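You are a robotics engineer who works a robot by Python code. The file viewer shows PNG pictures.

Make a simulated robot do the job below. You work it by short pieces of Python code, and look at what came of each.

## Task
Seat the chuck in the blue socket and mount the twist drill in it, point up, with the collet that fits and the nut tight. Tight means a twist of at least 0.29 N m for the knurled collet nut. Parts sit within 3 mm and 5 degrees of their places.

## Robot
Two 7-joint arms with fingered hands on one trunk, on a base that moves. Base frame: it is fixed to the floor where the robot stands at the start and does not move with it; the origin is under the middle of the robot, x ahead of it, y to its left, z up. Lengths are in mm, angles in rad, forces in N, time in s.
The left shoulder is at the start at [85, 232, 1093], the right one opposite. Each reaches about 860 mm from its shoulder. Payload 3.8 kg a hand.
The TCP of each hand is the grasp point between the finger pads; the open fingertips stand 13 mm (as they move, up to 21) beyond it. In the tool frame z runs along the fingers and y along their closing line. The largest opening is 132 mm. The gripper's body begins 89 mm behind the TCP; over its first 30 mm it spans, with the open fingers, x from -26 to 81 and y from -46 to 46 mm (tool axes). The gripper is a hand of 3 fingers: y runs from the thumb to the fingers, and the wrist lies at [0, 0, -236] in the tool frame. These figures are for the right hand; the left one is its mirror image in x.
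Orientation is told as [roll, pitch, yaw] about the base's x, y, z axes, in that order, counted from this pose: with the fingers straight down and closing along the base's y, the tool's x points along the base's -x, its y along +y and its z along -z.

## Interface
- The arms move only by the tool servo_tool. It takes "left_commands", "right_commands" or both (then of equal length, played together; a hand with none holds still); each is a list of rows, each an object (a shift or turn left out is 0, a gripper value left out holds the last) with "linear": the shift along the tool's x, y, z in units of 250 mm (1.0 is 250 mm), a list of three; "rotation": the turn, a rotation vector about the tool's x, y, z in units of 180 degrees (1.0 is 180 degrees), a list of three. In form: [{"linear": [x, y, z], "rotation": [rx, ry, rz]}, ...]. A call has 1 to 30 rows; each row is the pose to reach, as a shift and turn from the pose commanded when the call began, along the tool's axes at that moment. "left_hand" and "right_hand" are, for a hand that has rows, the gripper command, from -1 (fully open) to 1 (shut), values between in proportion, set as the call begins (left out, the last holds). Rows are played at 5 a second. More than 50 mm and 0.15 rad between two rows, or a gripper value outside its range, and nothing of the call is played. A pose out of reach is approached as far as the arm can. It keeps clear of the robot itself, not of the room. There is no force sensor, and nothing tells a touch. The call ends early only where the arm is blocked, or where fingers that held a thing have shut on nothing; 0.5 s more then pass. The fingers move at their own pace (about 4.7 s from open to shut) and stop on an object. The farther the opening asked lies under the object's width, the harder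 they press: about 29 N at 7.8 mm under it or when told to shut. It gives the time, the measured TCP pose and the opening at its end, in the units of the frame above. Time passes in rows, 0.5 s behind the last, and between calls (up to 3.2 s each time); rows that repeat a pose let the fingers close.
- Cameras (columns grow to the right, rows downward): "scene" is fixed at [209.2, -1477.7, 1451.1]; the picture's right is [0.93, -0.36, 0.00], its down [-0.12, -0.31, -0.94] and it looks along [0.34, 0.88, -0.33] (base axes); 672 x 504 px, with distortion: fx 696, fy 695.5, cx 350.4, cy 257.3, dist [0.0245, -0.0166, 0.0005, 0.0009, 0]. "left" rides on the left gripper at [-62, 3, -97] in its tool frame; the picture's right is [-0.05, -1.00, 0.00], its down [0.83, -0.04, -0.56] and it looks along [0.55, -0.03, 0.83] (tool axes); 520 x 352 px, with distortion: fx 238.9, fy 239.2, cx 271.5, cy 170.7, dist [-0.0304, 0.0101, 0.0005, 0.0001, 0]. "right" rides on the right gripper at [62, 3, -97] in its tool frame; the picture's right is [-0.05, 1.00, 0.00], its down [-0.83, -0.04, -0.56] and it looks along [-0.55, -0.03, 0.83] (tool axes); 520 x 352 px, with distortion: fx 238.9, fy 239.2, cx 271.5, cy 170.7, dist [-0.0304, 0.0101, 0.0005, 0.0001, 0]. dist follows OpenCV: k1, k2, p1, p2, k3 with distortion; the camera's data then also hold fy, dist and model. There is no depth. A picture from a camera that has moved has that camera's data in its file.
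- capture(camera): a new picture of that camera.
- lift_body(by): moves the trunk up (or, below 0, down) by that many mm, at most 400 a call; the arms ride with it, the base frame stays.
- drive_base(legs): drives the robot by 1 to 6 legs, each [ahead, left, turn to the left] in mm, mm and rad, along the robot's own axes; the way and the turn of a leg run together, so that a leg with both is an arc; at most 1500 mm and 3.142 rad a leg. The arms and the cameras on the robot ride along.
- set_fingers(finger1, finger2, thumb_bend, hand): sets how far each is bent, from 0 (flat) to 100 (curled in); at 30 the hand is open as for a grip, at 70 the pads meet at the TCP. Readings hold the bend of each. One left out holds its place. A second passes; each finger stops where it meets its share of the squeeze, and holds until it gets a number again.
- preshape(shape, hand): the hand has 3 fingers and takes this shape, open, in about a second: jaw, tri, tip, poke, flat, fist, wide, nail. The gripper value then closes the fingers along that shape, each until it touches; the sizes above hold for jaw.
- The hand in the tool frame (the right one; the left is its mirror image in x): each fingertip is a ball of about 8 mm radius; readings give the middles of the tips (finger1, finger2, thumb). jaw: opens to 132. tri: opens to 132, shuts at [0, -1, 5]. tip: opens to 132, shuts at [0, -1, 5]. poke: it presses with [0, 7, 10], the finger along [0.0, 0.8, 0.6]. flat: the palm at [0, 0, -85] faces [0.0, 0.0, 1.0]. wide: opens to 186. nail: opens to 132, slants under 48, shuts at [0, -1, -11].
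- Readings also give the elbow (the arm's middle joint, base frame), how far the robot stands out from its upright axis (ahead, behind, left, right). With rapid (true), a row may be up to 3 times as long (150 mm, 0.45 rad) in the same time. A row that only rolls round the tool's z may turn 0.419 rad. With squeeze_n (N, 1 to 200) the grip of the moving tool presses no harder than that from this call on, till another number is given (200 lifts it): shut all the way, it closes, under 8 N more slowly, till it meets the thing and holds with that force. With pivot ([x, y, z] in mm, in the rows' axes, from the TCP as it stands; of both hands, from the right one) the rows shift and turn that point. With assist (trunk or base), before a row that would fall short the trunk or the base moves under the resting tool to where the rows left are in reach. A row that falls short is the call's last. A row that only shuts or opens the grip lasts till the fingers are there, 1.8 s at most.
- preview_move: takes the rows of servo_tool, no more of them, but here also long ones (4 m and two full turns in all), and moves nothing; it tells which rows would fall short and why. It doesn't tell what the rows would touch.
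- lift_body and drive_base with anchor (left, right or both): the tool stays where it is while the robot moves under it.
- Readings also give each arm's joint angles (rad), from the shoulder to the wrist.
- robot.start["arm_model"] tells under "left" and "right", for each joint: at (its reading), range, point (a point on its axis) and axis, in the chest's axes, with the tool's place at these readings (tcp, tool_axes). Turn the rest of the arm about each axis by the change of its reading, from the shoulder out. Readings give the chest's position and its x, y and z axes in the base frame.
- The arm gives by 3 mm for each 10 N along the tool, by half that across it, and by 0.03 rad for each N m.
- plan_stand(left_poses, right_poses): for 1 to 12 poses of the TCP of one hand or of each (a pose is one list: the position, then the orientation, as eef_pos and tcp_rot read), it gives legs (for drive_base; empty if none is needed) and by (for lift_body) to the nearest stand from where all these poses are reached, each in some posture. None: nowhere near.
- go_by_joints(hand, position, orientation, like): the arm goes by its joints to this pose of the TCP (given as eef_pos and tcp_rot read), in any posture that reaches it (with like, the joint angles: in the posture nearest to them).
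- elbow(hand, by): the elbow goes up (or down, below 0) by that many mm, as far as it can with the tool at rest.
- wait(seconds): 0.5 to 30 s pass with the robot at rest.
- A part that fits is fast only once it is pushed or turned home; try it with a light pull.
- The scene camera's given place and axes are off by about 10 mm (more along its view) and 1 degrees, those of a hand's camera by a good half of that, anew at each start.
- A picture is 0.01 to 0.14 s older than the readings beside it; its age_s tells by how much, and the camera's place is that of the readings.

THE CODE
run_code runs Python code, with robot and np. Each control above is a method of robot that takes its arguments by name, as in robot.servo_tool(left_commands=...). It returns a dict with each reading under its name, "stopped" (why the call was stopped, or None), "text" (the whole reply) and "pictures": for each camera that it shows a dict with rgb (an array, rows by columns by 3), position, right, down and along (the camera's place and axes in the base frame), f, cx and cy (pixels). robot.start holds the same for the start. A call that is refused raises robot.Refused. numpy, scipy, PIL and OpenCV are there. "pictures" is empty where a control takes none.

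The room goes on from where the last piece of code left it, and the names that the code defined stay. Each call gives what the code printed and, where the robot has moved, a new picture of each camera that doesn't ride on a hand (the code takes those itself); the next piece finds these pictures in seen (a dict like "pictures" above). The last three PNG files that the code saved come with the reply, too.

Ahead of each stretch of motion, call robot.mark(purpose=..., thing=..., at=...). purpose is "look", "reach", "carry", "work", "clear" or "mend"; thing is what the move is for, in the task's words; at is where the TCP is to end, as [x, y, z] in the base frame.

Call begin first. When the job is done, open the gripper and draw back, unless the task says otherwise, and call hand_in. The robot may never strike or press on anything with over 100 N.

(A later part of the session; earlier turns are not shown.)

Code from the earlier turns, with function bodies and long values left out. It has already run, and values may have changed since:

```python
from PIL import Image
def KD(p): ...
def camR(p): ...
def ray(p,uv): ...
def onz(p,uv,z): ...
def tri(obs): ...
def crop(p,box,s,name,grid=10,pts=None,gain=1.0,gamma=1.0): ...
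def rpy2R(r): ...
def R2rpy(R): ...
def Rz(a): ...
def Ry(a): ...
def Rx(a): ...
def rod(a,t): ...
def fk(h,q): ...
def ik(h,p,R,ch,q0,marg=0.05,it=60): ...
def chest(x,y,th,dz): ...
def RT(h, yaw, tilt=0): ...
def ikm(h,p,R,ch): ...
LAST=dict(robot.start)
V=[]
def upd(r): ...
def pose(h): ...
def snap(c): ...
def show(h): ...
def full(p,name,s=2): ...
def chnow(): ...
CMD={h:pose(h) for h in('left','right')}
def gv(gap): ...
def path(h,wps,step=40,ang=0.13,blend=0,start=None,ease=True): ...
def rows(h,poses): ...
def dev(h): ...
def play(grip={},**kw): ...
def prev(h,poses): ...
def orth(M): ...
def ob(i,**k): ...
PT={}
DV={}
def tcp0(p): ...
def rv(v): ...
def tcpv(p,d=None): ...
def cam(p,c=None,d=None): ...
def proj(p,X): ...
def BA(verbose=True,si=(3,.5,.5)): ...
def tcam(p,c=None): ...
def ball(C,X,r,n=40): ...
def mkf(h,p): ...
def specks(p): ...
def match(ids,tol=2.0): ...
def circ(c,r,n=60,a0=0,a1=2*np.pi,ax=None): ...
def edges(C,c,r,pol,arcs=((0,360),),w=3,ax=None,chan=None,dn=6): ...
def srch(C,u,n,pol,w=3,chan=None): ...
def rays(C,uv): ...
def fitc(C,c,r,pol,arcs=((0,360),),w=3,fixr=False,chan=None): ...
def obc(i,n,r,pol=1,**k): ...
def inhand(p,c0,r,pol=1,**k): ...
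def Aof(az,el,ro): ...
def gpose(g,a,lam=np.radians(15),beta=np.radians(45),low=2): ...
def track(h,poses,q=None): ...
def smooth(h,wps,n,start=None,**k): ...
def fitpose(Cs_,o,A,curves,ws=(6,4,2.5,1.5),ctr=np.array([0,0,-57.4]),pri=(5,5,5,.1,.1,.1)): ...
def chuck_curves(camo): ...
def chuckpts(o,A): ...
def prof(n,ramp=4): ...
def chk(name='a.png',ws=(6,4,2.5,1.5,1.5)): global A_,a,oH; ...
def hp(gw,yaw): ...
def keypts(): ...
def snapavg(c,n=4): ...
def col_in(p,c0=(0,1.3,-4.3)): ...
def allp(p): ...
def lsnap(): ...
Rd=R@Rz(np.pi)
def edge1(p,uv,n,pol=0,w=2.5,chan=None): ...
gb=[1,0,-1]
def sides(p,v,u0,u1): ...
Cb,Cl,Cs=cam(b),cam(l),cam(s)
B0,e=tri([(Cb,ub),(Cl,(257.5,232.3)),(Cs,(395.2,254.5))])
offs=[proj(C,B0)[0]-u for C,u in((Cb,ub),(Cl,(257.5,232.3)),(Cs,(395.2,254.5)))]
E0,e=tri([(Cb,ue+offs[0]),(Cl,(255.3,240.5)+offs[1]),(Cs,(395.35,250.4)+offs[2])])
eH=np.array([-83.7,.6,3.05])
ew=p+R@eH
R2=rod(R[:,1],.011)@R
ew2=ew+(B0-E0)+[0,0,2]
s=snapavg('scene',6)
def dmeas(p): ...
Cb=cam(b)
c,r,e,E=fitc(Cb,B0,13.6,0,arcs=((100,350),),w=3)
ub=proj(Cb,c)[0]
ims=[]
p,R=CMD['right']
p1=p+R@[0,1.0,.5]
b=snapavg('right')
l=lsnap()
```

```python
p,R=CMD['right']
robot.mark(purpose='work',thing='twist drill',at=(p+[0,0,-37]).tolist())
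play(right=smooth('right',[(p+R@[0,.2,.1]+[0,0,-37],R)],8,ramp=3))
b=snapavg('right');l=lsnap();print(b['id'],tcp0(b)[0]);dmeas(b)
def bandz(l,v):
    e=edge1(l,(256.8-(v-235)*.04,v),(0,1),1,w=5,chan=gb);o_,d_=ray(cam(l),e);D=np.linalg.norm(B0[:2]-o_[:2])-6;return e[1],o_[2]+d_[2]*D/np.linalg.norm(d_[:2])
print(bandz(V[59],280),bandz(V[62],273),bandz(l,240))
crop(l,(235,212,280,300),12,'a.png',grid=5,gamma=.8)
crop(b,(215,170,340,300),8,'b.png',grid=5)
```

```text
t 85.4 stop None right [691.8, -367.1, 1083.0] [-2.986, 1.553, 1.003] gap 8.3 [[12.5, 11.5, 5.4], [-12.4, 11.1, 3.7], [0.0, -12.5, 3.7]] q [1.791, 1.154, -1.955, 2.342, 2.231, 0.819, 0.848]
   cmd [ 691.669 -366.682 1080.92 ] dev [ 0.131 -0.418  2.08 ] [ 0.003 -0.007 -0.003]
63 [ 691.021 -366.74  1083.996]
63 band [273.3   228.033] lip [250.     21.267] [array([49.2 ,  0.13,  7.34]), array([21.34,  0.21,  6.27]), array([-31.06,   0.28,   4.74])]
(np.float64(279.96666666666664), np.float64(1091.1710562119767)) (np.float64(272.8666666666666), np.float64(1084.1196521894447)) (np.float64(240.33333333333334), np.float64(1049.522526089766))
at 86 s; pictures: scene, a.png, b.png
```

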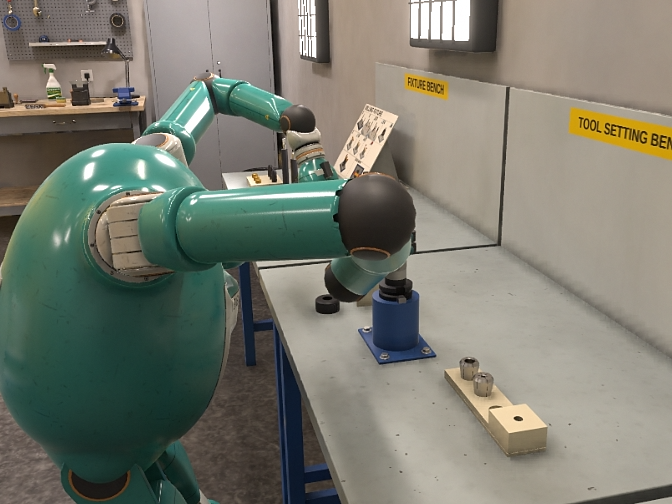

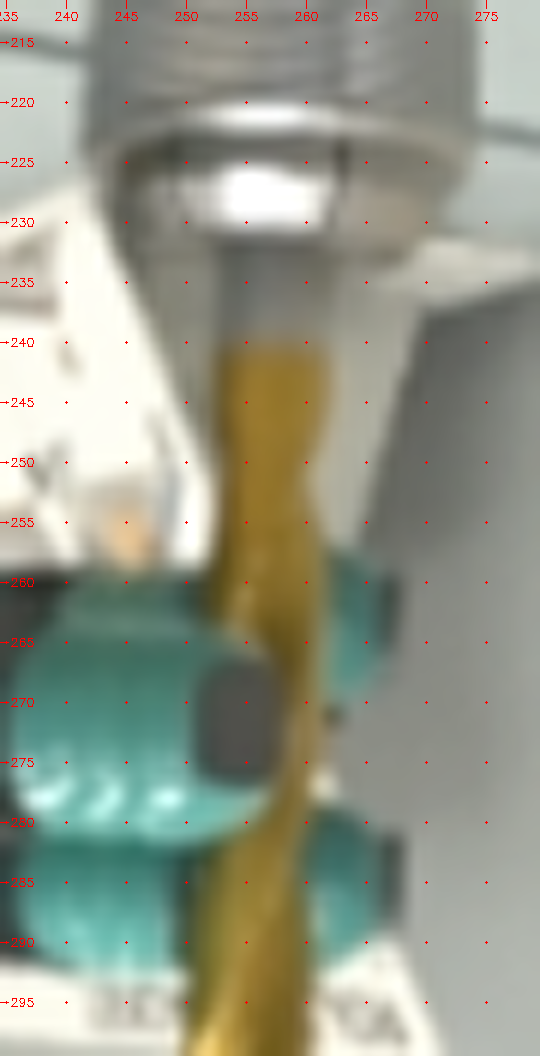

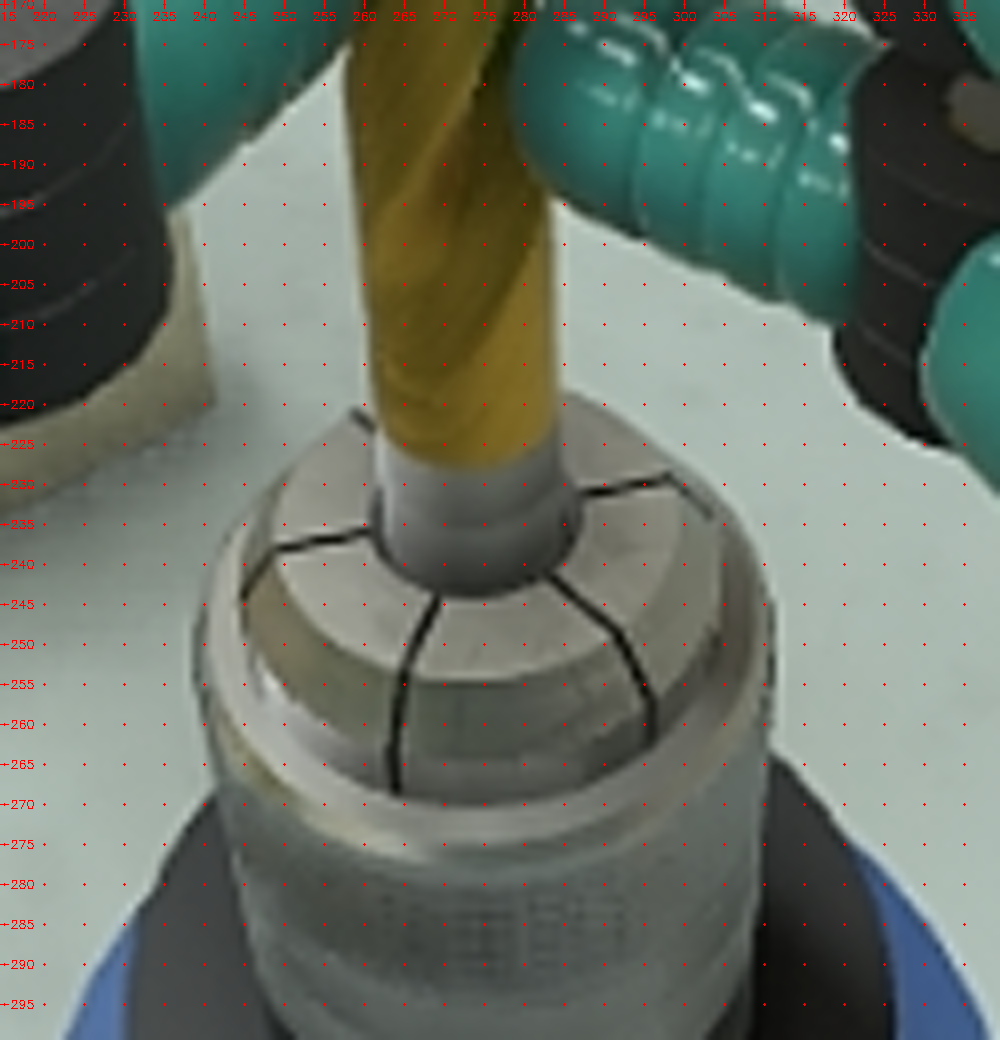

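```python
p,R=CMD['right']
robot.mark(purpose='clear',thing='twist drill',at=[645,-570,1020])
play(right=[(p+[0,0,1.5],R),(p+[0,0,2],R),(p+[0,0,2],R)],grip={'right':gv(50)})
l=lsnap();print(bandz(l,240));crop(l,(225,212,290,352),7,'c.png',grid=5,gamma=.8)
Rp=Rz(.5)@Rd
pr=smooth('right',[(p+[0,0,2]-60*R[:,2],R),([645,-570,1020],Rp)],12,ramp=3,blend=25,ang=.01)
TN=.46;Rn=RT('left',2.0,TN);NP=np.array([628,-156.3]);pn=np.array([*NP,ZB+15.2])-Rn@[0,1,4.5]
pl=smooth('left',[(pn+[0,0,75],Rn),(pn+[0,0,32],Rn)],12,ramp=3,blend=20,ang=.01)
if prev('right',pr).startswith('every') and prev('left',pl).startswith('every') and LAST['right_finger_gap']>20:
    robot.mark(purpose='reach',thing='collet nut',at=pn.tolist())
    play(right=pr,left=pl,grip={'left':gv(64)})
    a=snapavg('left');b=snapavg('right');print(a['id'],b['id'],tcp0(a)[0])
    crop(a,(120,20,440,260),4,'a.png',grid=20,gamma=.6,pts=np.vstack([allp(a),proj(cam(a),circ([*NP,885.7],11)),proj(cam(a),circ([*NP,ZB],25))]))
    crop(b,(0,0,520,352),2,'b.png',grid=20,pts=allp(b))
```

```text
t 86.7 stop None right [691.8, -367.1, 1082.9] [-2.838, 1.558, 1.149] gap 42.0 [[11.2, 29.8, 6.3], [-11.7, 29.1, 4.9], [-0.1, -30.8, 4.3]] q [1.794, 1.155, -1.955, 2.344, 2.238, 0.815, 0.846]
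   cmd [ 691.669 -366.682 1082.92 ] dev [ 0.131 -0.418 -0.02 ] [-0.001 -0.002 -0.005]
(np.float64(240.19999999999996), np.float64(1049.3726568246966))
every row is in reach
right fingertips at the last pose, as now bent (base frame): [[675.0, -578.0, 1032.0], [675.0, -579.0, 1008.0], [616.0, -553.0, 1020.0]]
every row is in reach
left fingertips at the last pose, as now bent (base frame): [[578.0, -168.0, 902.0], [588.0, -187.0, 912.0], [675.0, -135.0, 908.0]]
t 89.8 stop None left [628.3, -154.9, 911.1] [0.001, 0.462, 1.997] gap 63.8 [[-12.1, 39.9, 5.1], [12.3, 40.1, 5.2], [0.0, -41.4, 3.9]] q [1.653, 1.618, -1.759, 2.403, -1.749, 0.668, 1.714]
   cmd [ 628.078 -154.067  911.54 ] dev [ 0.222 -0.833 -0.44 ] [-0.002 -0.    -0.003]
t 89.8 stop None right [643.6, -571.3, 1020.2] [1.156, 1.566, -0.837] gap 48.2 [[12.0, 33.5, 6.3], [-12.2, 31.9, 5.3], [-0.9, -33.8, 3.7]] q [1.642, 1.566, -2.154, 1.923, 0.759, 0.991, 2.066]
   cmd [ 645. -570. 1020.] dev [-1.4 -1.3  0.2] [-0.004 -0.003 -0.001]
66 67 [ 627.433 -154.462  911.808]
at 90 s; pictures: scene, c.png, a.png, b.png
```

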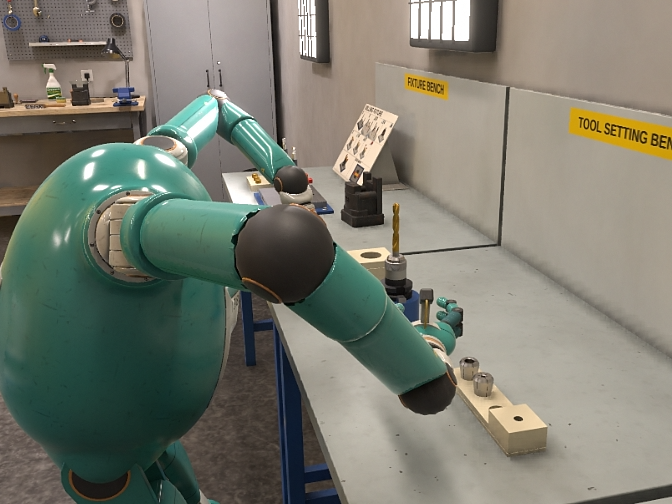

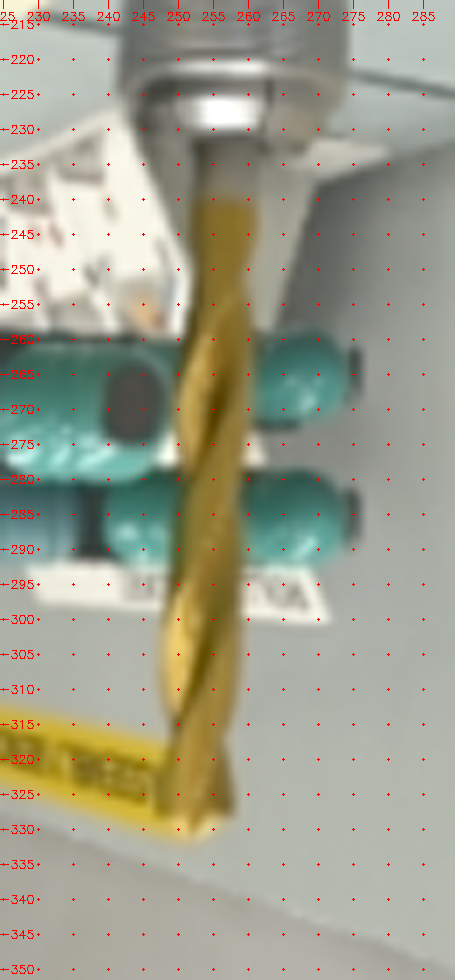

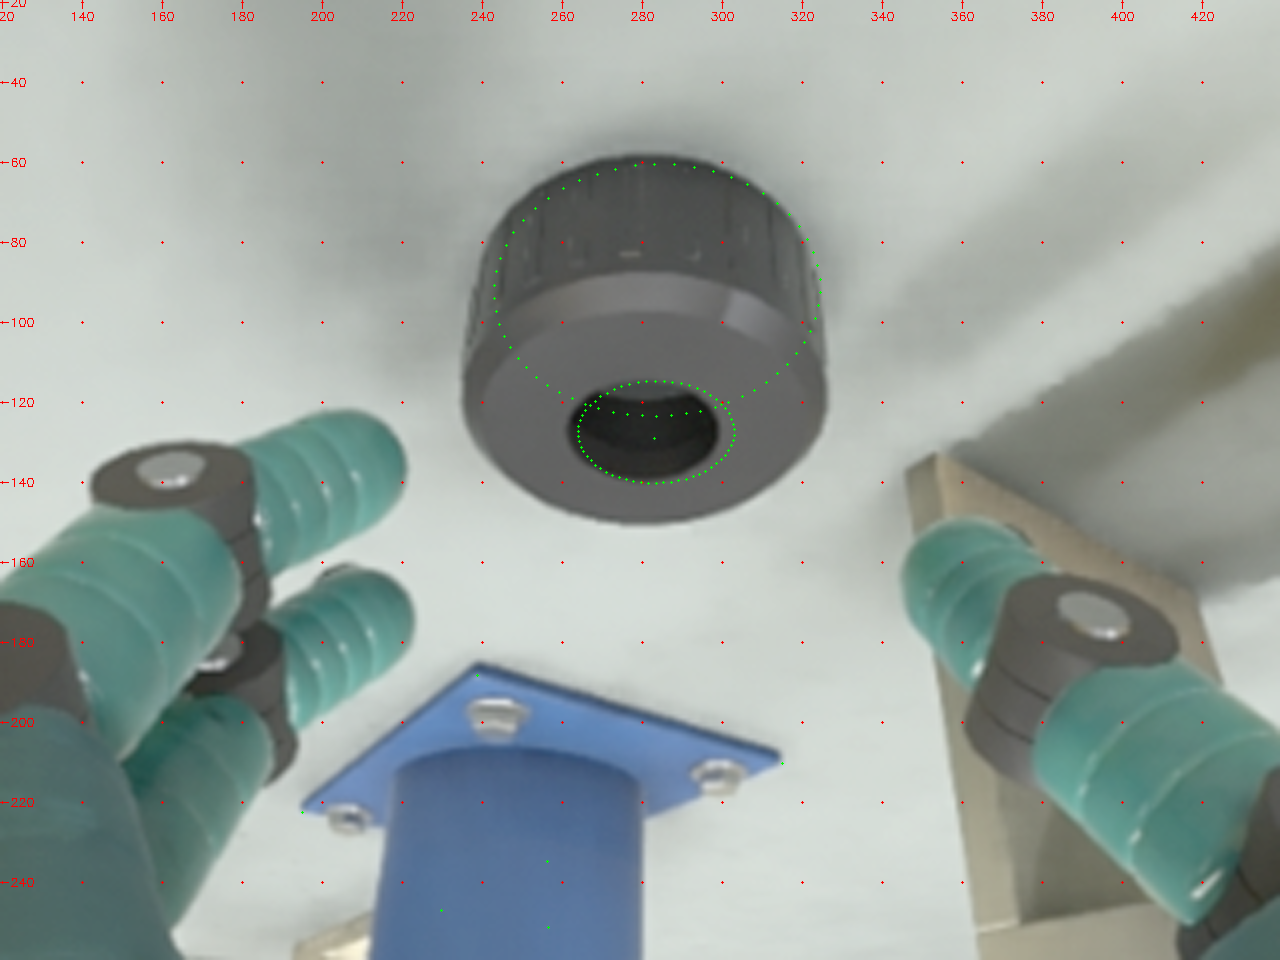

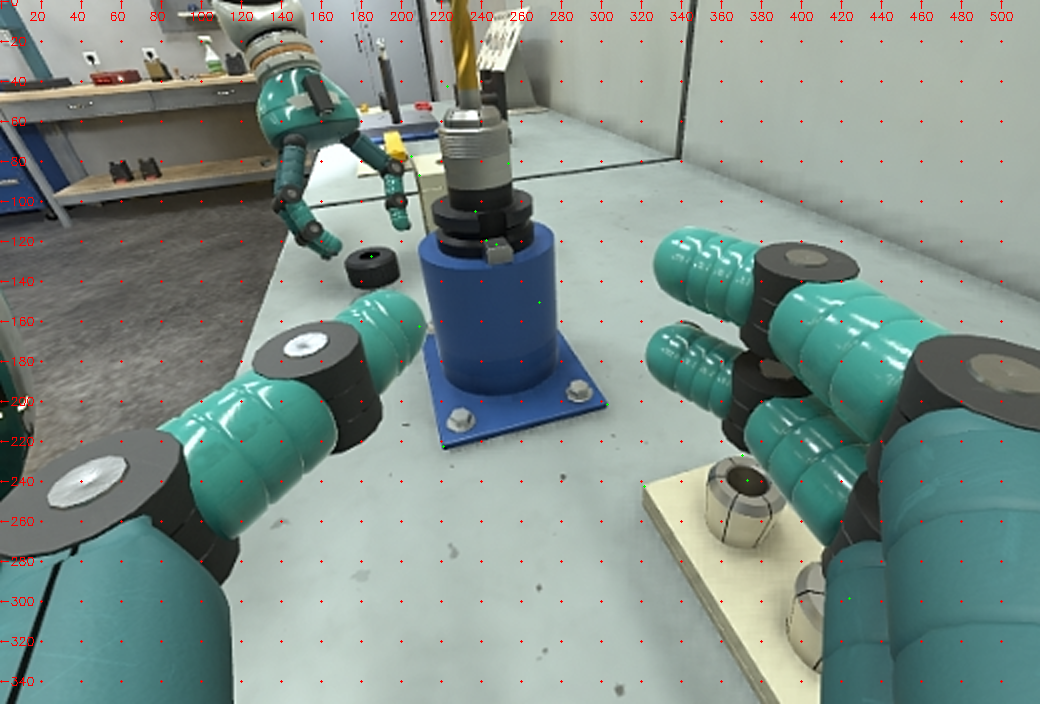

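```python
ob(66,plB=(239,186.5),plD=(315,209),plA=(194.8,221.3))
ob(67,plA=(220.5,221.3),plC=(302.7,201),rkA=(321.3,241.8));obc(67,'c1',9,0,w=2)
BA(False);match([67]);BA(False);print(DV[66],DV[67],tcpv(a)[0]-CMD['left'][0])
C=cam(a)
for z in(885,886,887):
    print(z,fitc(C,[626.5,-156.3,z],10.4,1,arcs=((170,410),))[:3],fitc(C,[626.5,-156.3,z],23,0,arcs=((225,365),(80,150)))[:3])
print(fitc(C,[626.5,-156.3,ZB],25,0,arcs=((50,180),),fixr=True)[:3],fitc(C,[626.5,-156.3,883],25,0,arcs=((50,180),),fixr=True)[:3])
s=snapavg('scene');crop(s,(375,195,417,285),12,'c.png',grid=5)
crop(a,(225,45,335,160),9,'a.png',gamma=.8,gain=2.2)
```

```text
67 c1 [ 742.66 -556.67  905.55] r 8.55 e 0.12 60
scene [-10.9   5.   -2.7 -11.3  16.7 -11.   -0.2   0.    0. ] sd [1.9 2.5 1.7 1.  1.1 0.9 2.5 0.5 0.5]
left [-2.   6.7 -3.6 -0.2 -2.   4.  -1.5 -0.1 -0.4] sd [0.4 0.3 0.5 1.6 1.  0.8 1.4 0.2 0.4]
right [-8.2  0.9 11.7 -4.   0.8  0.2  0.7 -0.4 -0.3] sd [0.3 0.2 0.3 1.  0.7 0.8 1.1 0.2 0.3]
bench 860.2552115931992
scene [-10.9   4.9  -2.6 -11.2  16.8 -11.2  -0.2   0.    0. ] sd [1.9 2.5 1.7 1.  1.1 0.9 2.5 0.5 0.5]
left [-2.   6.7 -3.7 -0.3 -1.9  4.  -1.3 -0.2 -0.4] sd [0.4 0.3 0.5 1.6 1.  0.8 1.4 0.2 0.4]
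right [-8.2  0.9 11.7 -4.1  0.7  0.2  0.8 -0.3 -0.2] sd [0.3 0.2 0.3 1.  0.7 0.8 1.1 0.2 0.3]
bench 860.1920578413152
[ 0.238 -0.492  1.15  -0.866 -0.213  0.475] [ 0.05   0.149 -0.369 -0.163 -0.517 -0.061] [-0.406 -0.887  1.418]
885 (array([ 627.733, -159.534,  885.   ]), np.float64(10.967112491246247), np.float64(0.015584502352447238)) (array([ 627.321, -158.857,  885.   ]), np.float64(23.854545862240247), np.float64(0.0701223468057286))
886 (array([ 627.167, -158.49 ,  886.   ]), np.float64(10.847416521666357), np.float64(0.012127588259378541)) (array([ 626.827, -157.928,  886.   ]), np.float64(23.479671744567128), np.float64(0.10229351503319606))
887 (array([ 626.597, -157.458,  887.   ]), np.float64(10.722004888546483), np.float64(0.017199769112742125)) (array([ 626.208, -156.798,  887.   ]), np.float64(23.285256454484806), np.float64(0.09307609648507942))
(array([ 625.202, -154.897,  863.92 ]), 25, np.float64(0.04286123598200575)) (array([ 623.178, -151.601,  890.638]), 25, np.float64(0.09900060630237562))
at 90 s; pictures: c.png, a.png
```

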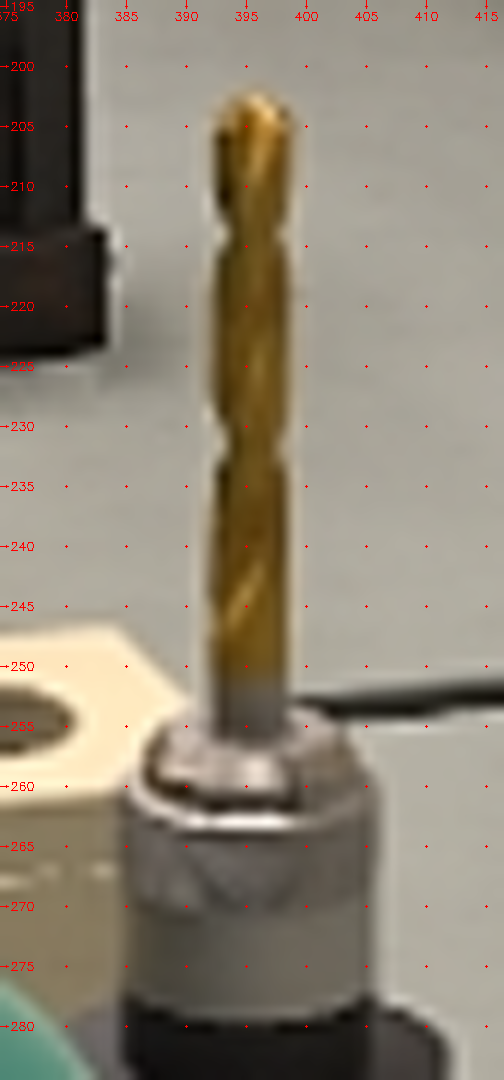

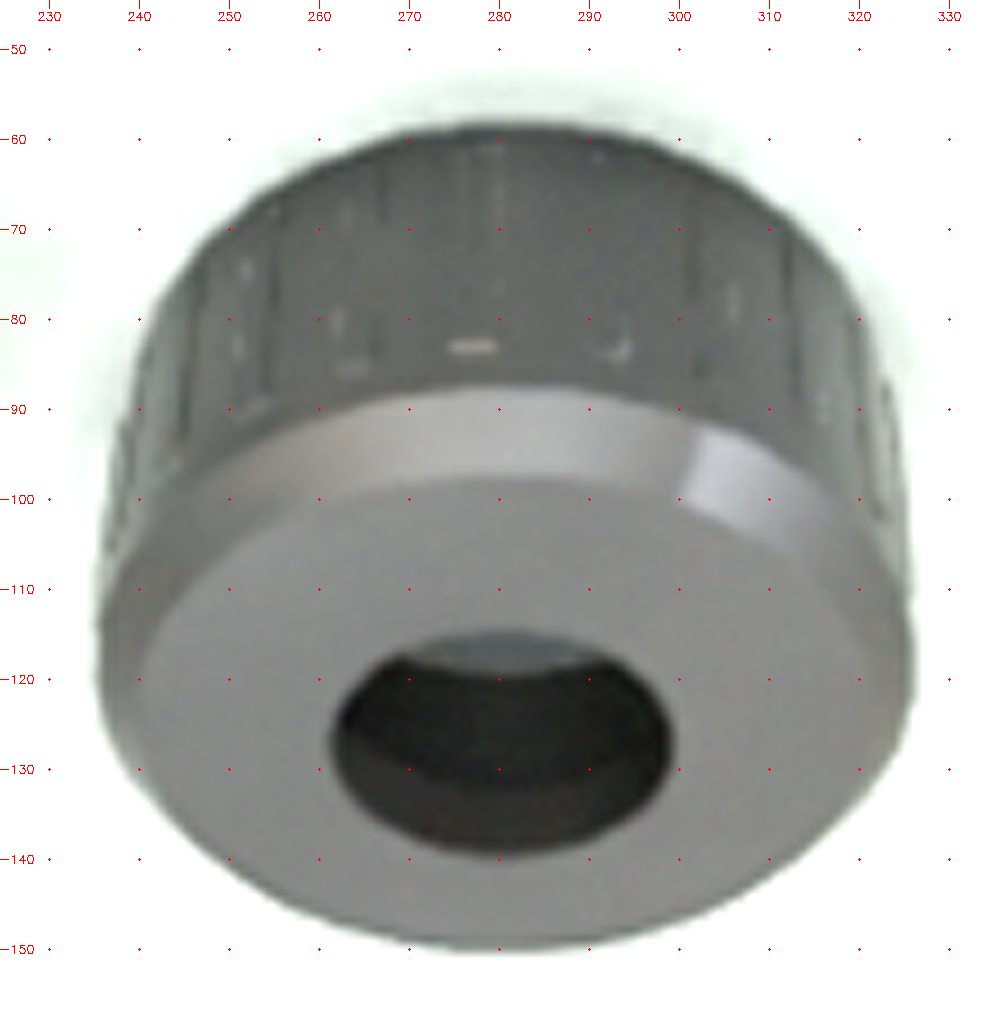

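```python
NP=np.array([627.1,-156.5]);pn=np.array([*NP,859.8+14.8])-Rn@[0,.9,4.5]
play(left=smooth('left',[(pn,Rn)],5,ramp=2))
play(left=[CMD['left']]*2,grip={'left':1})
a=snapavg('left');print(a['id'],tcp0(a)[0],LAST['left_bend'])
crop(a,(170,70,400,240),5,'a.png',gamma=.6,grid=20)
```

```text
t 91.1 stop None left [625.8, -156.1, 881.0] [0.004, 0.464, 1.997] gap 63.8 [[-11.5, 38.8, 4.9], [12.3, 40.1, 5.2], [0.0, -41.4, 3.9]] q [1.564, 1.566, -1.773, 2.377, -1.885, 0.621, 1.785]
   cmd [ 627.087 -154.309  878.632] dev [-1.287 -1.791  2.368] [-0.005  0.002 -0.005]
t 92.9 stop None left [625.7, -155.9, 880.9] [0.003, 0.46, 1.998] gap 44.5 [[-11.4, 30.0, 4.8], [12.1, 30.2, 5.2], [0.7, -30.3, 3.2]] q [1.566, 1.564, -1.773, 2.377, -1.883, 0.621, 1.785]
   cmd [ 627.087 -154.309  878.632] dev [-1.387 -1.591  2.268] [-0.001  0.002 -0.003]
69 [ 626.573 -154.862  880.851] [57.0, 57.0, 57.0]
at 93 s; pictures: scene, a.png
```

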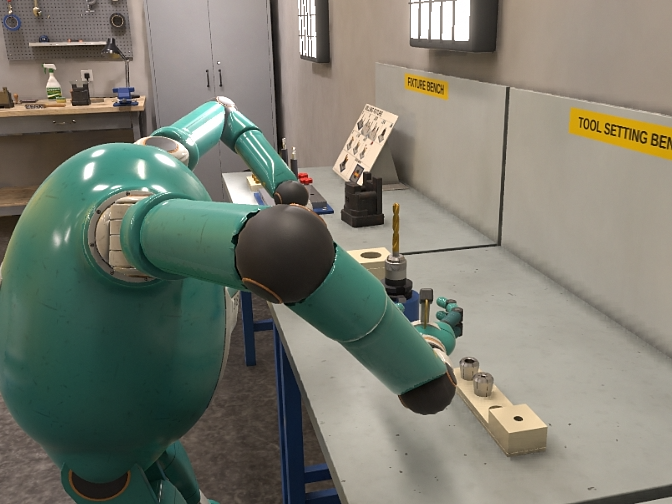

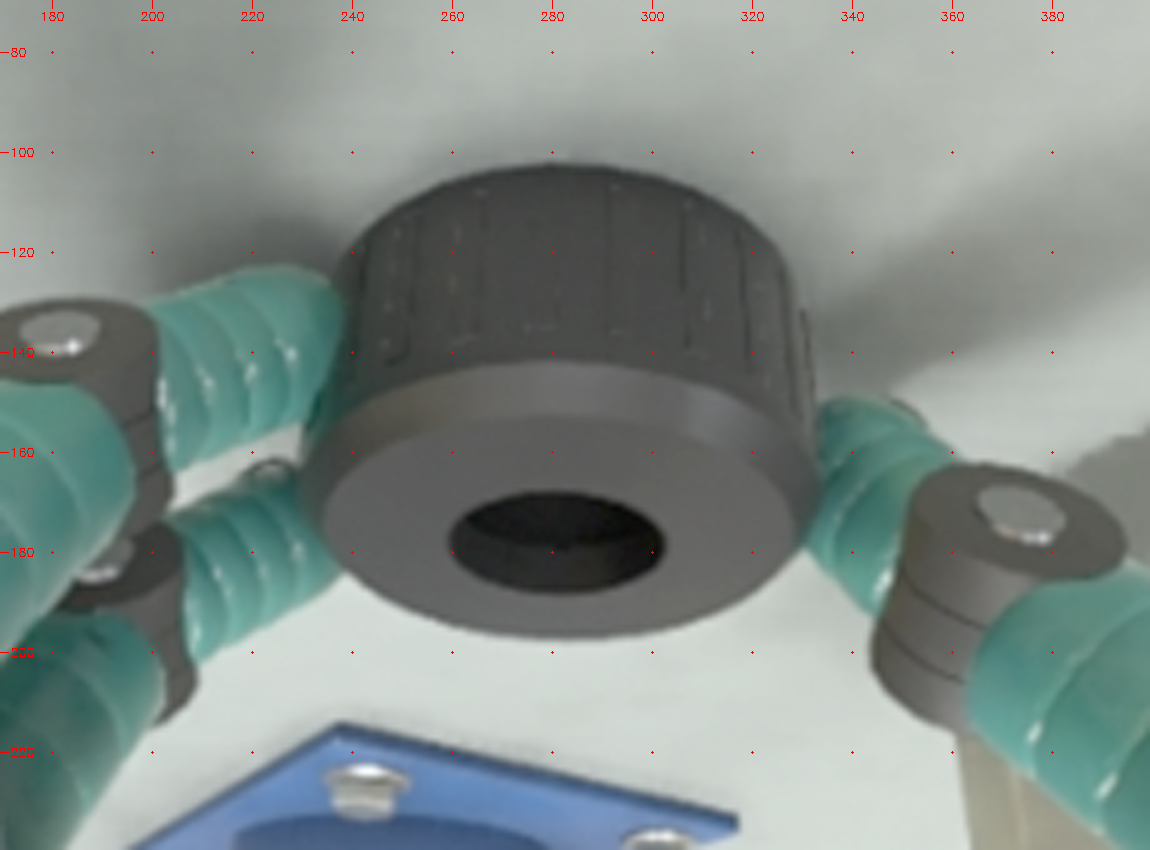

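```python
robot.mark(purpose='carry',thing='collet nut',at=[693,-363,1040])
play(left=smooth('left',[(pn+[0,0,28],Rn)],5,ramp=3))
a=snapavg('left');b=snapavg('right');print(a['id'],tcp0(a)[0],LAST['left_bend'])
crop(a,(170,70,400,240),5,'a.png',gamma=.6,grid=20)
crop(b,(150,95,220,150),14,'b.png',gamma=.6,grid=10)
```

```text
t 94.2 stop None left [625.8, -154.0, 906.2] [0.001, 0.46, 1.996] gap 44.3 [[-11.4, 30.0, 4.8], [12.1, 30.2, 5.2], [0.7, -30.3, 3.2]] q [1.62, 1.613, -1.738, 2.405, -1.772, 0.67, 1.726]
   cmd [ 627.087 -154.309  906.632] dev [-1.287  0.309 -0.432] [-0.     0.001 -0.004]
70 [ 626.046 -153.855  906.521] [57.0, 57.0, 57.0]
at 94 s; pictures: scene, a.png, b.png
```

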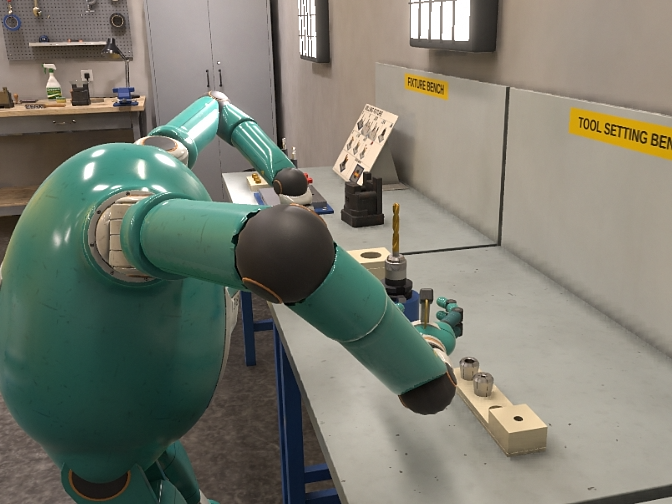

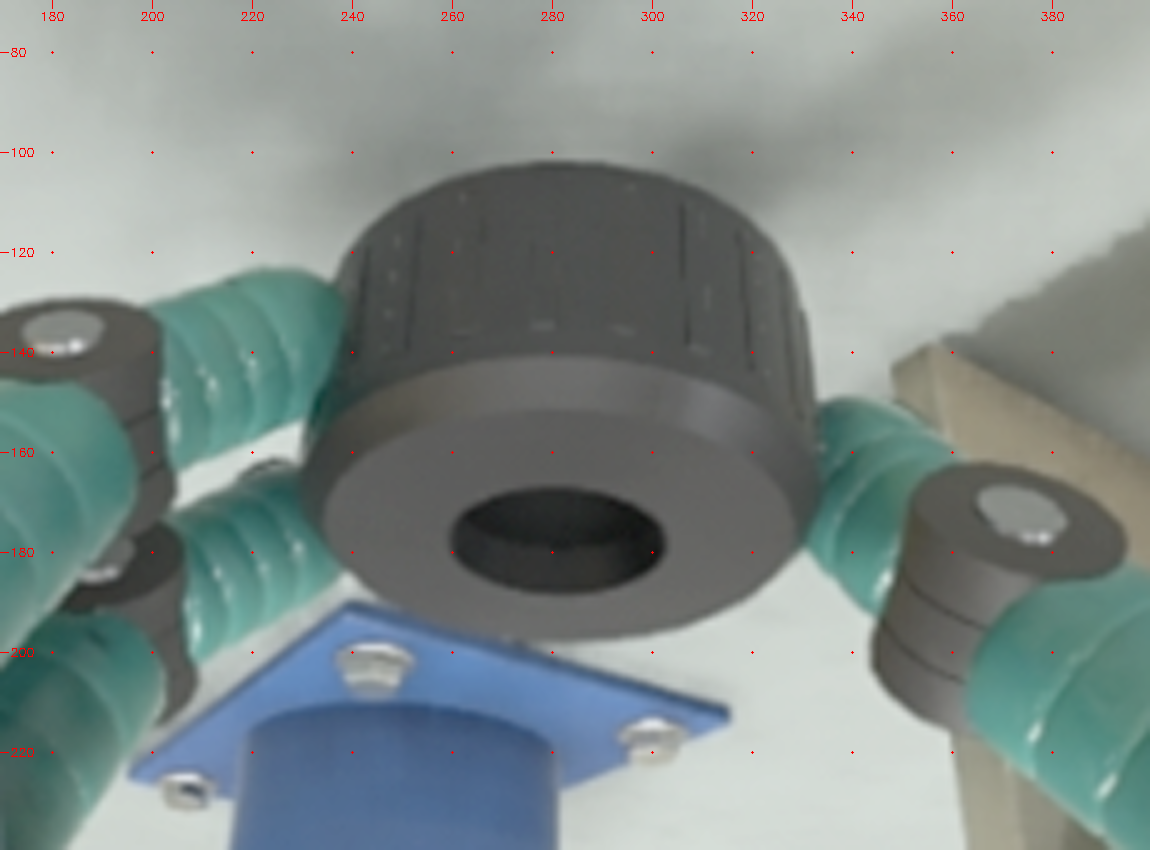

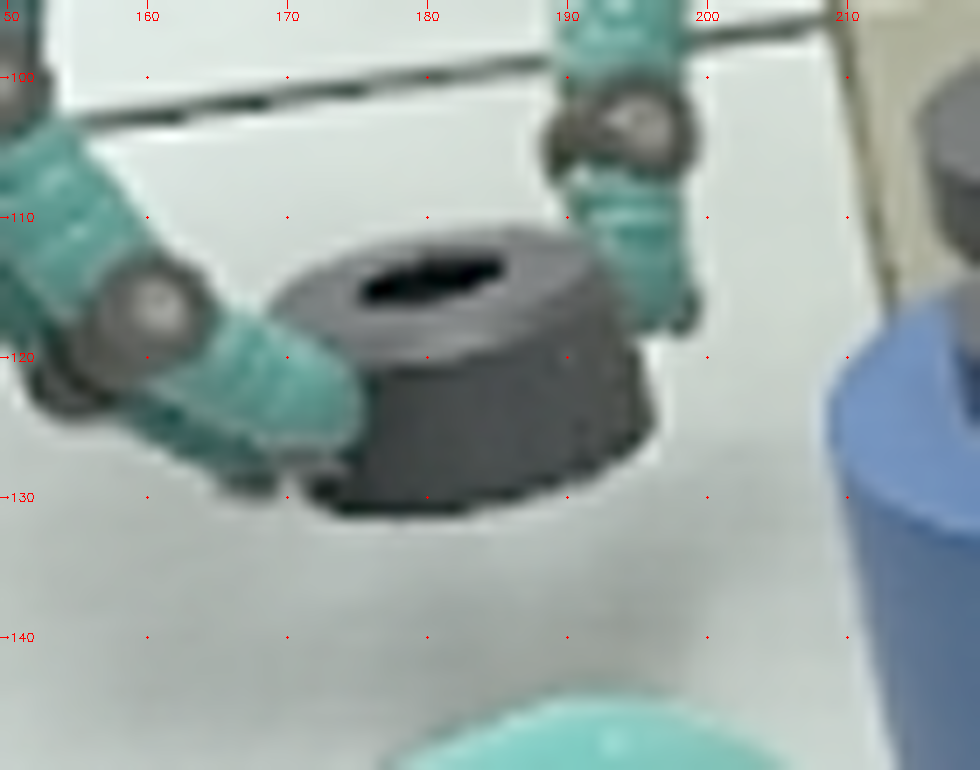

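```python
# dimensions from the view of the nut on the bench
C=cam(V[66]);c0=np.array([626.6,-157.45,887.0])
def rz(uvn,uvs):
    o,d=ray(C,uvs);dd=d[:2]/np.linalg.norm(d[:2]);v=c0[:2]-o[:2];r=abs(dd[0]*v[1]-dd[1]*v[0])
    o,d=ray(C,uvn);D=np.linalg.norm(c0[:2]-o[:2])-r;return r,c0[2]-(o[2]+d[2]*D/np.linalg.norm(d[:2]))
print(rz((281,87.6),(235.4,118)),rz((281,87.6),(326.2,120)),rz((281,58),(235.4,118)),rz((281,97.4),(239.7,124)))
print(np.linalg.norm(onz(C,(281,97.4),887)-c0),np.linalg.norm(onz(C,(281,150.4),887)-c0))
TIP,e=tri([(cam(V[65]),(252.2,331.5)),(cam(s),(395.7,202.2))]);print(TIP,e)
print(proj(cam(b),[[*TIP[:2],1070],[*B0[:2],1045]]));crop(b,(205,0,275,90),12,'b.png',pts=np.vstack([proj(cam(b),circ([*B0[:2],z],6,12)) for z in(1045,1070,1080)]+[proj(cam(b),circ([*PT['sock'][:2],z],20,30)) for z in(1031,1000)]))
print(PT['sock'],B0)
```

```text
(np.float64(25.499434872491417), np.float64(3.7157208052210535)) (np.float64(25.524849650889628), np.float64(3.6864043409404985)) (np.float64(25.499434872491417), np.float64(26.512484173100916)) (np.float64(22.76750108608575), np.float64(0.00623437170543184))
22.77432461965408 22.023097185796217
[ 693.158 -365.007 1138.912] [array([0. , 0.2]), array([-0. ,  0.1])]
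[[231.217  21.002]
 [234.086  47.222]]
[ 693.056 -364.853  960.342] [ 693.112 -364.417 1039.447]
at 94 s; pictures: b.png
```

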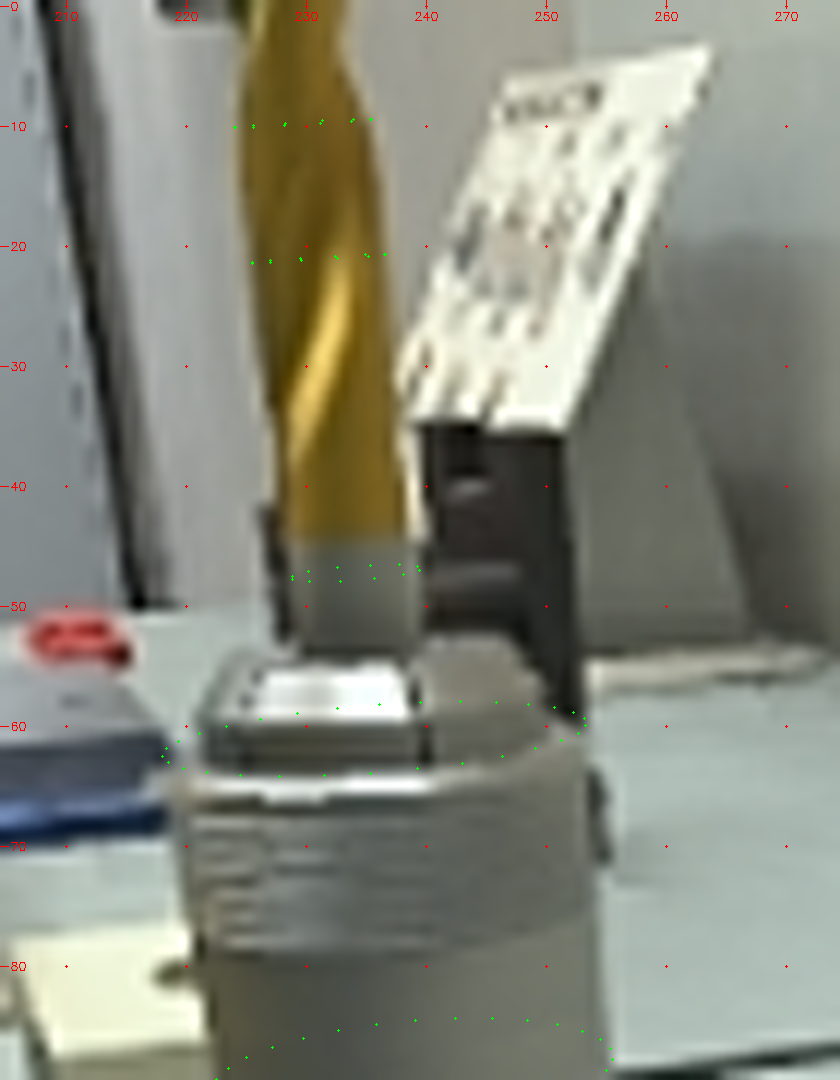

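```python
def mknut(hole=True,far=True):
    def f(camo):
        P=[];T=[];ph=np.arctan2(camo[1],camo[0]);D=np.hypot(camo[0],camo[1])
        L=[(0,22.5,np.linspace(-1.3,1.3,15)),(4,25.2,np.linspace(-1.1,1.1,15)),(26.3,25.4,np.linspace(-1.1,1.1,17))]
        if hole:L.append((0,10.7,np.linspace(-3.1,3.1,24)))
        if far:L.append((0,22.2,np.r_[np.linspace(2,2.7,6),-np.linspace(2,2.7,6)]))
        for s,r,ts in L:
            for t in ph+ts:P.append([r*np.cos(t),r*np.sin(t),-s]);T.append([-np.sin(t),np.cos(t),0])
        for sg in(1,-1):
            t=ph+sg*np.arccos(25.4/D)
            for s in np.linspace(5,24,8):P.append([25.4*np.cos(t),25.4*np.sin(t),-s]);T.append([0,0,1])
        return np.array(P),np.array(T)
    return f
nk=dict(ctr=np.array([0,0,-10.]),pri=(5,5,5,.1,.1,.1))
o_,B_,e=fitpose([cam(V[66])],c0,np.eye(3),mknut(),ws=(2,1.5,1.5),**nk);print(o_,B_[:,2],e)
t,R=tcp0(V[69]);nH=R.T@(np.array([627.1,-156.5,886])-t);NA=R.T
for i in(69,70):
    nH,NA,e=fitpose([tcam(V[i])],nH,NA,mknut(),ws=(4,2.5,1.5,1.5),**nk);t,R=tcp0(V[i]);print(nH,NA[:,2],t+R@nH,R@NA[:,2],e)
SK=PT['sock'][:2].copy()
def npose(top,yaw):
    R=RT('left',yaw,TN);ax=R@NA[:,2];R=rv(np.cross(ax,[0,0,1.]))@R;return np.array(top,float)-R@nH,R
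Y0=2.3
ps=smooth('left',[npose([635,-175,1010],2.0),npose([672,-290,1176],2.15),npose([*SK,1176],Y0)],22,ramp=4,blend=18,ang=.01)
prev('left',ps+[npose([*SK,z],Y0) for z in(1130,1090,1050)])
allps=ps[1::3]+[npose([*SK,z],Y0) for z in(1176,1130,1090,1050)]+[npose([*SK,1045],y) for y in np.arange(2,-3,-.3)]
prev('left',allps);track('left',allps)
```

```text
[ 626.136 -156.763  887.729] [-0.005 -0.001  1.   ] 0.2061606673464849
[ 3.938  1.583 -5.995] [ 0.444  0.016 -0.896] [ 625.501 -156.289  887.976] [-0.013 -0.005  1.   ] 0.20669230514652312
[ 3.736  1.495 -5.86 ] [ 0.43   0.022 -0.903] [ 625.001 -155.141  913.433] [-0.025  0.007  1.   ] 0.22069387892674436
every row is in reach
left fingertips at the last pose, as now bent (base frame): [[664.0, -377.0, 1034.0], [679.0, -393.0, 1044.0], [716.0, -345.0, 1040.0]]
left hand would fall short: row 23, 24, 25, 26, 27, 28 (row 23: joint 1, 3, 7 at its end (1 is at the shoulder); short by 1.0 mm and 1.606 rad; another posture of the arm reaches the last pose; with assist the robot looks for a place from which the rows are in reach)
left fingertips at the last pose, as now bent (base frame): [[693.0, -396.0, 1029.0], [713.0, -388.0, 1039.0], [682.0, -336.0, 1035.0]]
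[ 628. -157.  921.] [ 1.62  1.62 -1.67  2.41 -1.71  0.72  1.71] 0.0 [ 470.  187. 1252.]
[ 633. -168.  975.] [ 1.73  1.64 -1.57  2.4  -1.49  0.84  1.66] 0.0 [ 466.  185. 1268.]
[ 642. -191. 1029.] [ 1.83  1.59 -1.48  2.35 -1.35  0.96  1.71] 0.0 [ 479.  172. 1283.]
[ 652. -225. 1078.] [ 1.94  1.48 -1.4   2.27 -1.28  1.07  1.84] 0.0 [ 504.  147. 1299.]
[ 663. -259. 1126.] [ 2.04  1.36 -1.35  2.15 -1.22  1.17  1.93] 0.0 [ 526.  116. 1319.]
[ 675. -296. 1167.] [ 2.13  1.22 -1.34  2.01 -1.19  1.24  2.01] 0.0 [ 546.   77. 1340.]
[ 689. -349. 1169.] [ 2.19  1.04 -1.38  1.9  -1.26  1.24  2.19] 0.0 [ 568.   24. 1354.]
[ 693. -363. 1169.] [ 2.2   0.99 -1.4   1.86 -1.27  1.23  2.23] 0.0 [ 572.    8. 1357.]
[ 693. -363. 1123.] [ 2.15  0.99 -1.45  1.94 -1.36  1.15  2.29] 0.0 [ 580.   11. 1341.]
[ 693. -363. 1083.] [ 2.09  0.98 -1.49  1.99 -1.46  1.09  2.35] 0.0 [ 589.   11. 1325.]
[ 693. -363. 1043.] [ 2.02  0.96 -1.52  2.03 -1.57  1.04  2.41] 0.0 [ 598.    9. 1305.]
[ 694. -364. 1038.] [ 1.94  0.99 -1.47  1.97 -1.44  1.    1.96] 0.0 [ 600.   22. 1287.]
[ 694. -364. 1038.] [ 1.88  0.98 -1.41  1.87 -1.28  1.04  1.51] 0.0 [ 604.   25. 1269.]
[ 695. -364. 1038.] [ 1.82  0.93 -1.35  1.74 -1.14  1.15  1.09] 0.0 [ 612.   15. 1253.]
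[ 695. -365. 1038.] [ 1.8   0.86 -1.32  1.59 -1.05  1.29  0.73] 0.0 [ 620.   -5. 1243.]
[ 695. -365. 1038.] [ 1.81  0.77 -1.32  1.44 -0.99  1.44  0.39] 0.0 [ 627.  -33. 1239.]
[ 694. -366. 1038.] [ 1.86  0.68 -1.36  1.29 -0.94  1.58  0.06] 0.0 [ 631.  -66. 1243.]
[ 694. -366. 1038.] [ 1.92  0.58 -1.45  1.15 -0.91  1.69 -0.26] 0.0 [ 629. -101. 1252.]
[ 694. -366. 1038.] [ 1.99  0.48 -1.56  1.04 -0.87  1.77 -0.59] 0.0 [ 623. -136. 1264.]
[ 693. -366. 1038.] [ 2.06  0.4  -1.67  0.98 -0.85  1.81 -0.9 ] 0.0 [ 614. -166. 1276.]
[ 693. -366. 1038.] [ 2.13  0.34 -1.77  0.97 -0.86  1.81 -1.19] 0.0 [ 604. -188. 1288.]
[ 692. -366. 1038.] [ 2.18  0.32 -1.83  1.03 -0.89  1.78 -1.44] 0.0 [ 595. -200. 1302.]
[ 692. -366. 1038.] [ 2.24  0.32 -1.85  1.14 -0.95  1.73 -1.66] 0.0 [ 587. -203. 1317.]
[ 692. -366. 1038.] [ 2.27  0.34 -1.84  1.27 -1.04  1.66 -1.85] 0.0 [ 583. -197. 1331.]
[ 692. -365. 1038.] [ 2.29  0.39 -1.82  1.42 -1.16  1.59 -2.03] 0.0 [ 582. -184. 1343.]
[ 691. -365. 1038.] [ 2.3   0.45 -1.78  1.58 -1.28  1.52 -2.2 ] 0.0 [ 584. -165. 1350.]
[ 692. -364. 1038.] [ 2.28  0.53 -1.73  1.72 -1.41  1.46 -2.38] 0.0 [ 588. -140. 1352.]
[ 692. -364. 1038.] [ 2.25  0.62 -1.69  1.86 -1.52  1.39 -2.59] 0.0 [ 593. -111. 1349.]
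at 94 s; pictures: scene
```

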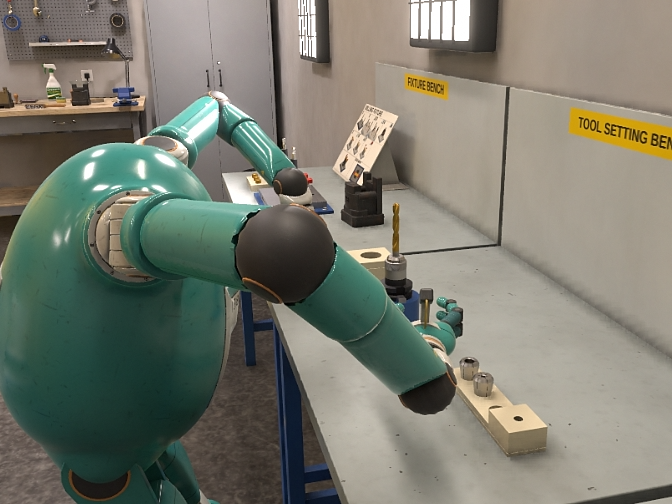

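```python
NB=np.array([.7,-.07,1.0])
def npose(top,yaw):
    R=RT('left',yaw,TN);ax=R@NA[:,2];R=rv(np.cross(ax,[0,0,1.]))@R;return np.array(top,float)-R@(nH+NB),R
CMD['left']=(CMD['left'][0]+[-.5,-.2,0],rv(np.array([0,0,-.003]))@CMD['left'][1])
ps=smooth('left',[npose([635,-175,1010],2.0),npose([672,-290,1175],2.15),npose([*SK,1175],Y0)],22,ramp=4,blend=18,ang=.01)
play(left=ps)
def nchk(hole=True,far=True,name='a.png',fit=True):
    global a,nH,NA
    a=snapavg('left');n_,A_,e=fitpose([tcam(a)],nH,NA,mknut(hole,far),ws=(4,2.5,1.5,1.5),**nk);t,R=tcp0(a);print(a['id'],n_,A_[:,2],'top',t+R@(n_+NB),'axis',R@A_[:,2],round(e,2))
    if fit:nH,NA=n_,A_
    crop(a,(150,40,420,352),3,name,gamma=.6,grid=20,pts=np.vstack([proj(cam(a),circ([*SK,z],r_,24)) for z,r_ in((1031,20),(1100,6),(1135,6))]))
nchk()
s=snapavg('scene');crop(s,(365,165,425,285),9,'c.png',grid=10,gamma=.7,pts=np.vstack([proj(cam(s),circ([*SK,z],25.4,30)) for z in(1171,1149)]))
```

```text
t 99.0 stop None left [693.5, -362.5, 1169.0] [0.023, 0.442, 2.309] gap 44.3 [[-11.4, 30.0, 4.8], [12.1, 30.2, 5.2], [0.7, -30.3, 3.2]] q [2.292, 1.009, -1.508, 1.864, -1.215, 1.166, 2.208]
   cmd [ 692.734 -362.568 1168.675] dev [0.766 0.068 0.325] [ 0.003  0.    -0.001]
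72 [ 3.764  1.402 -5.878] [ 0.425  0.02  -0.905] top [ 693.942 -363.38  1176.057] axis [-0.001  0.005  1.   ] 0.21
at 99 s; pictures: scene, a.png, c.png
```

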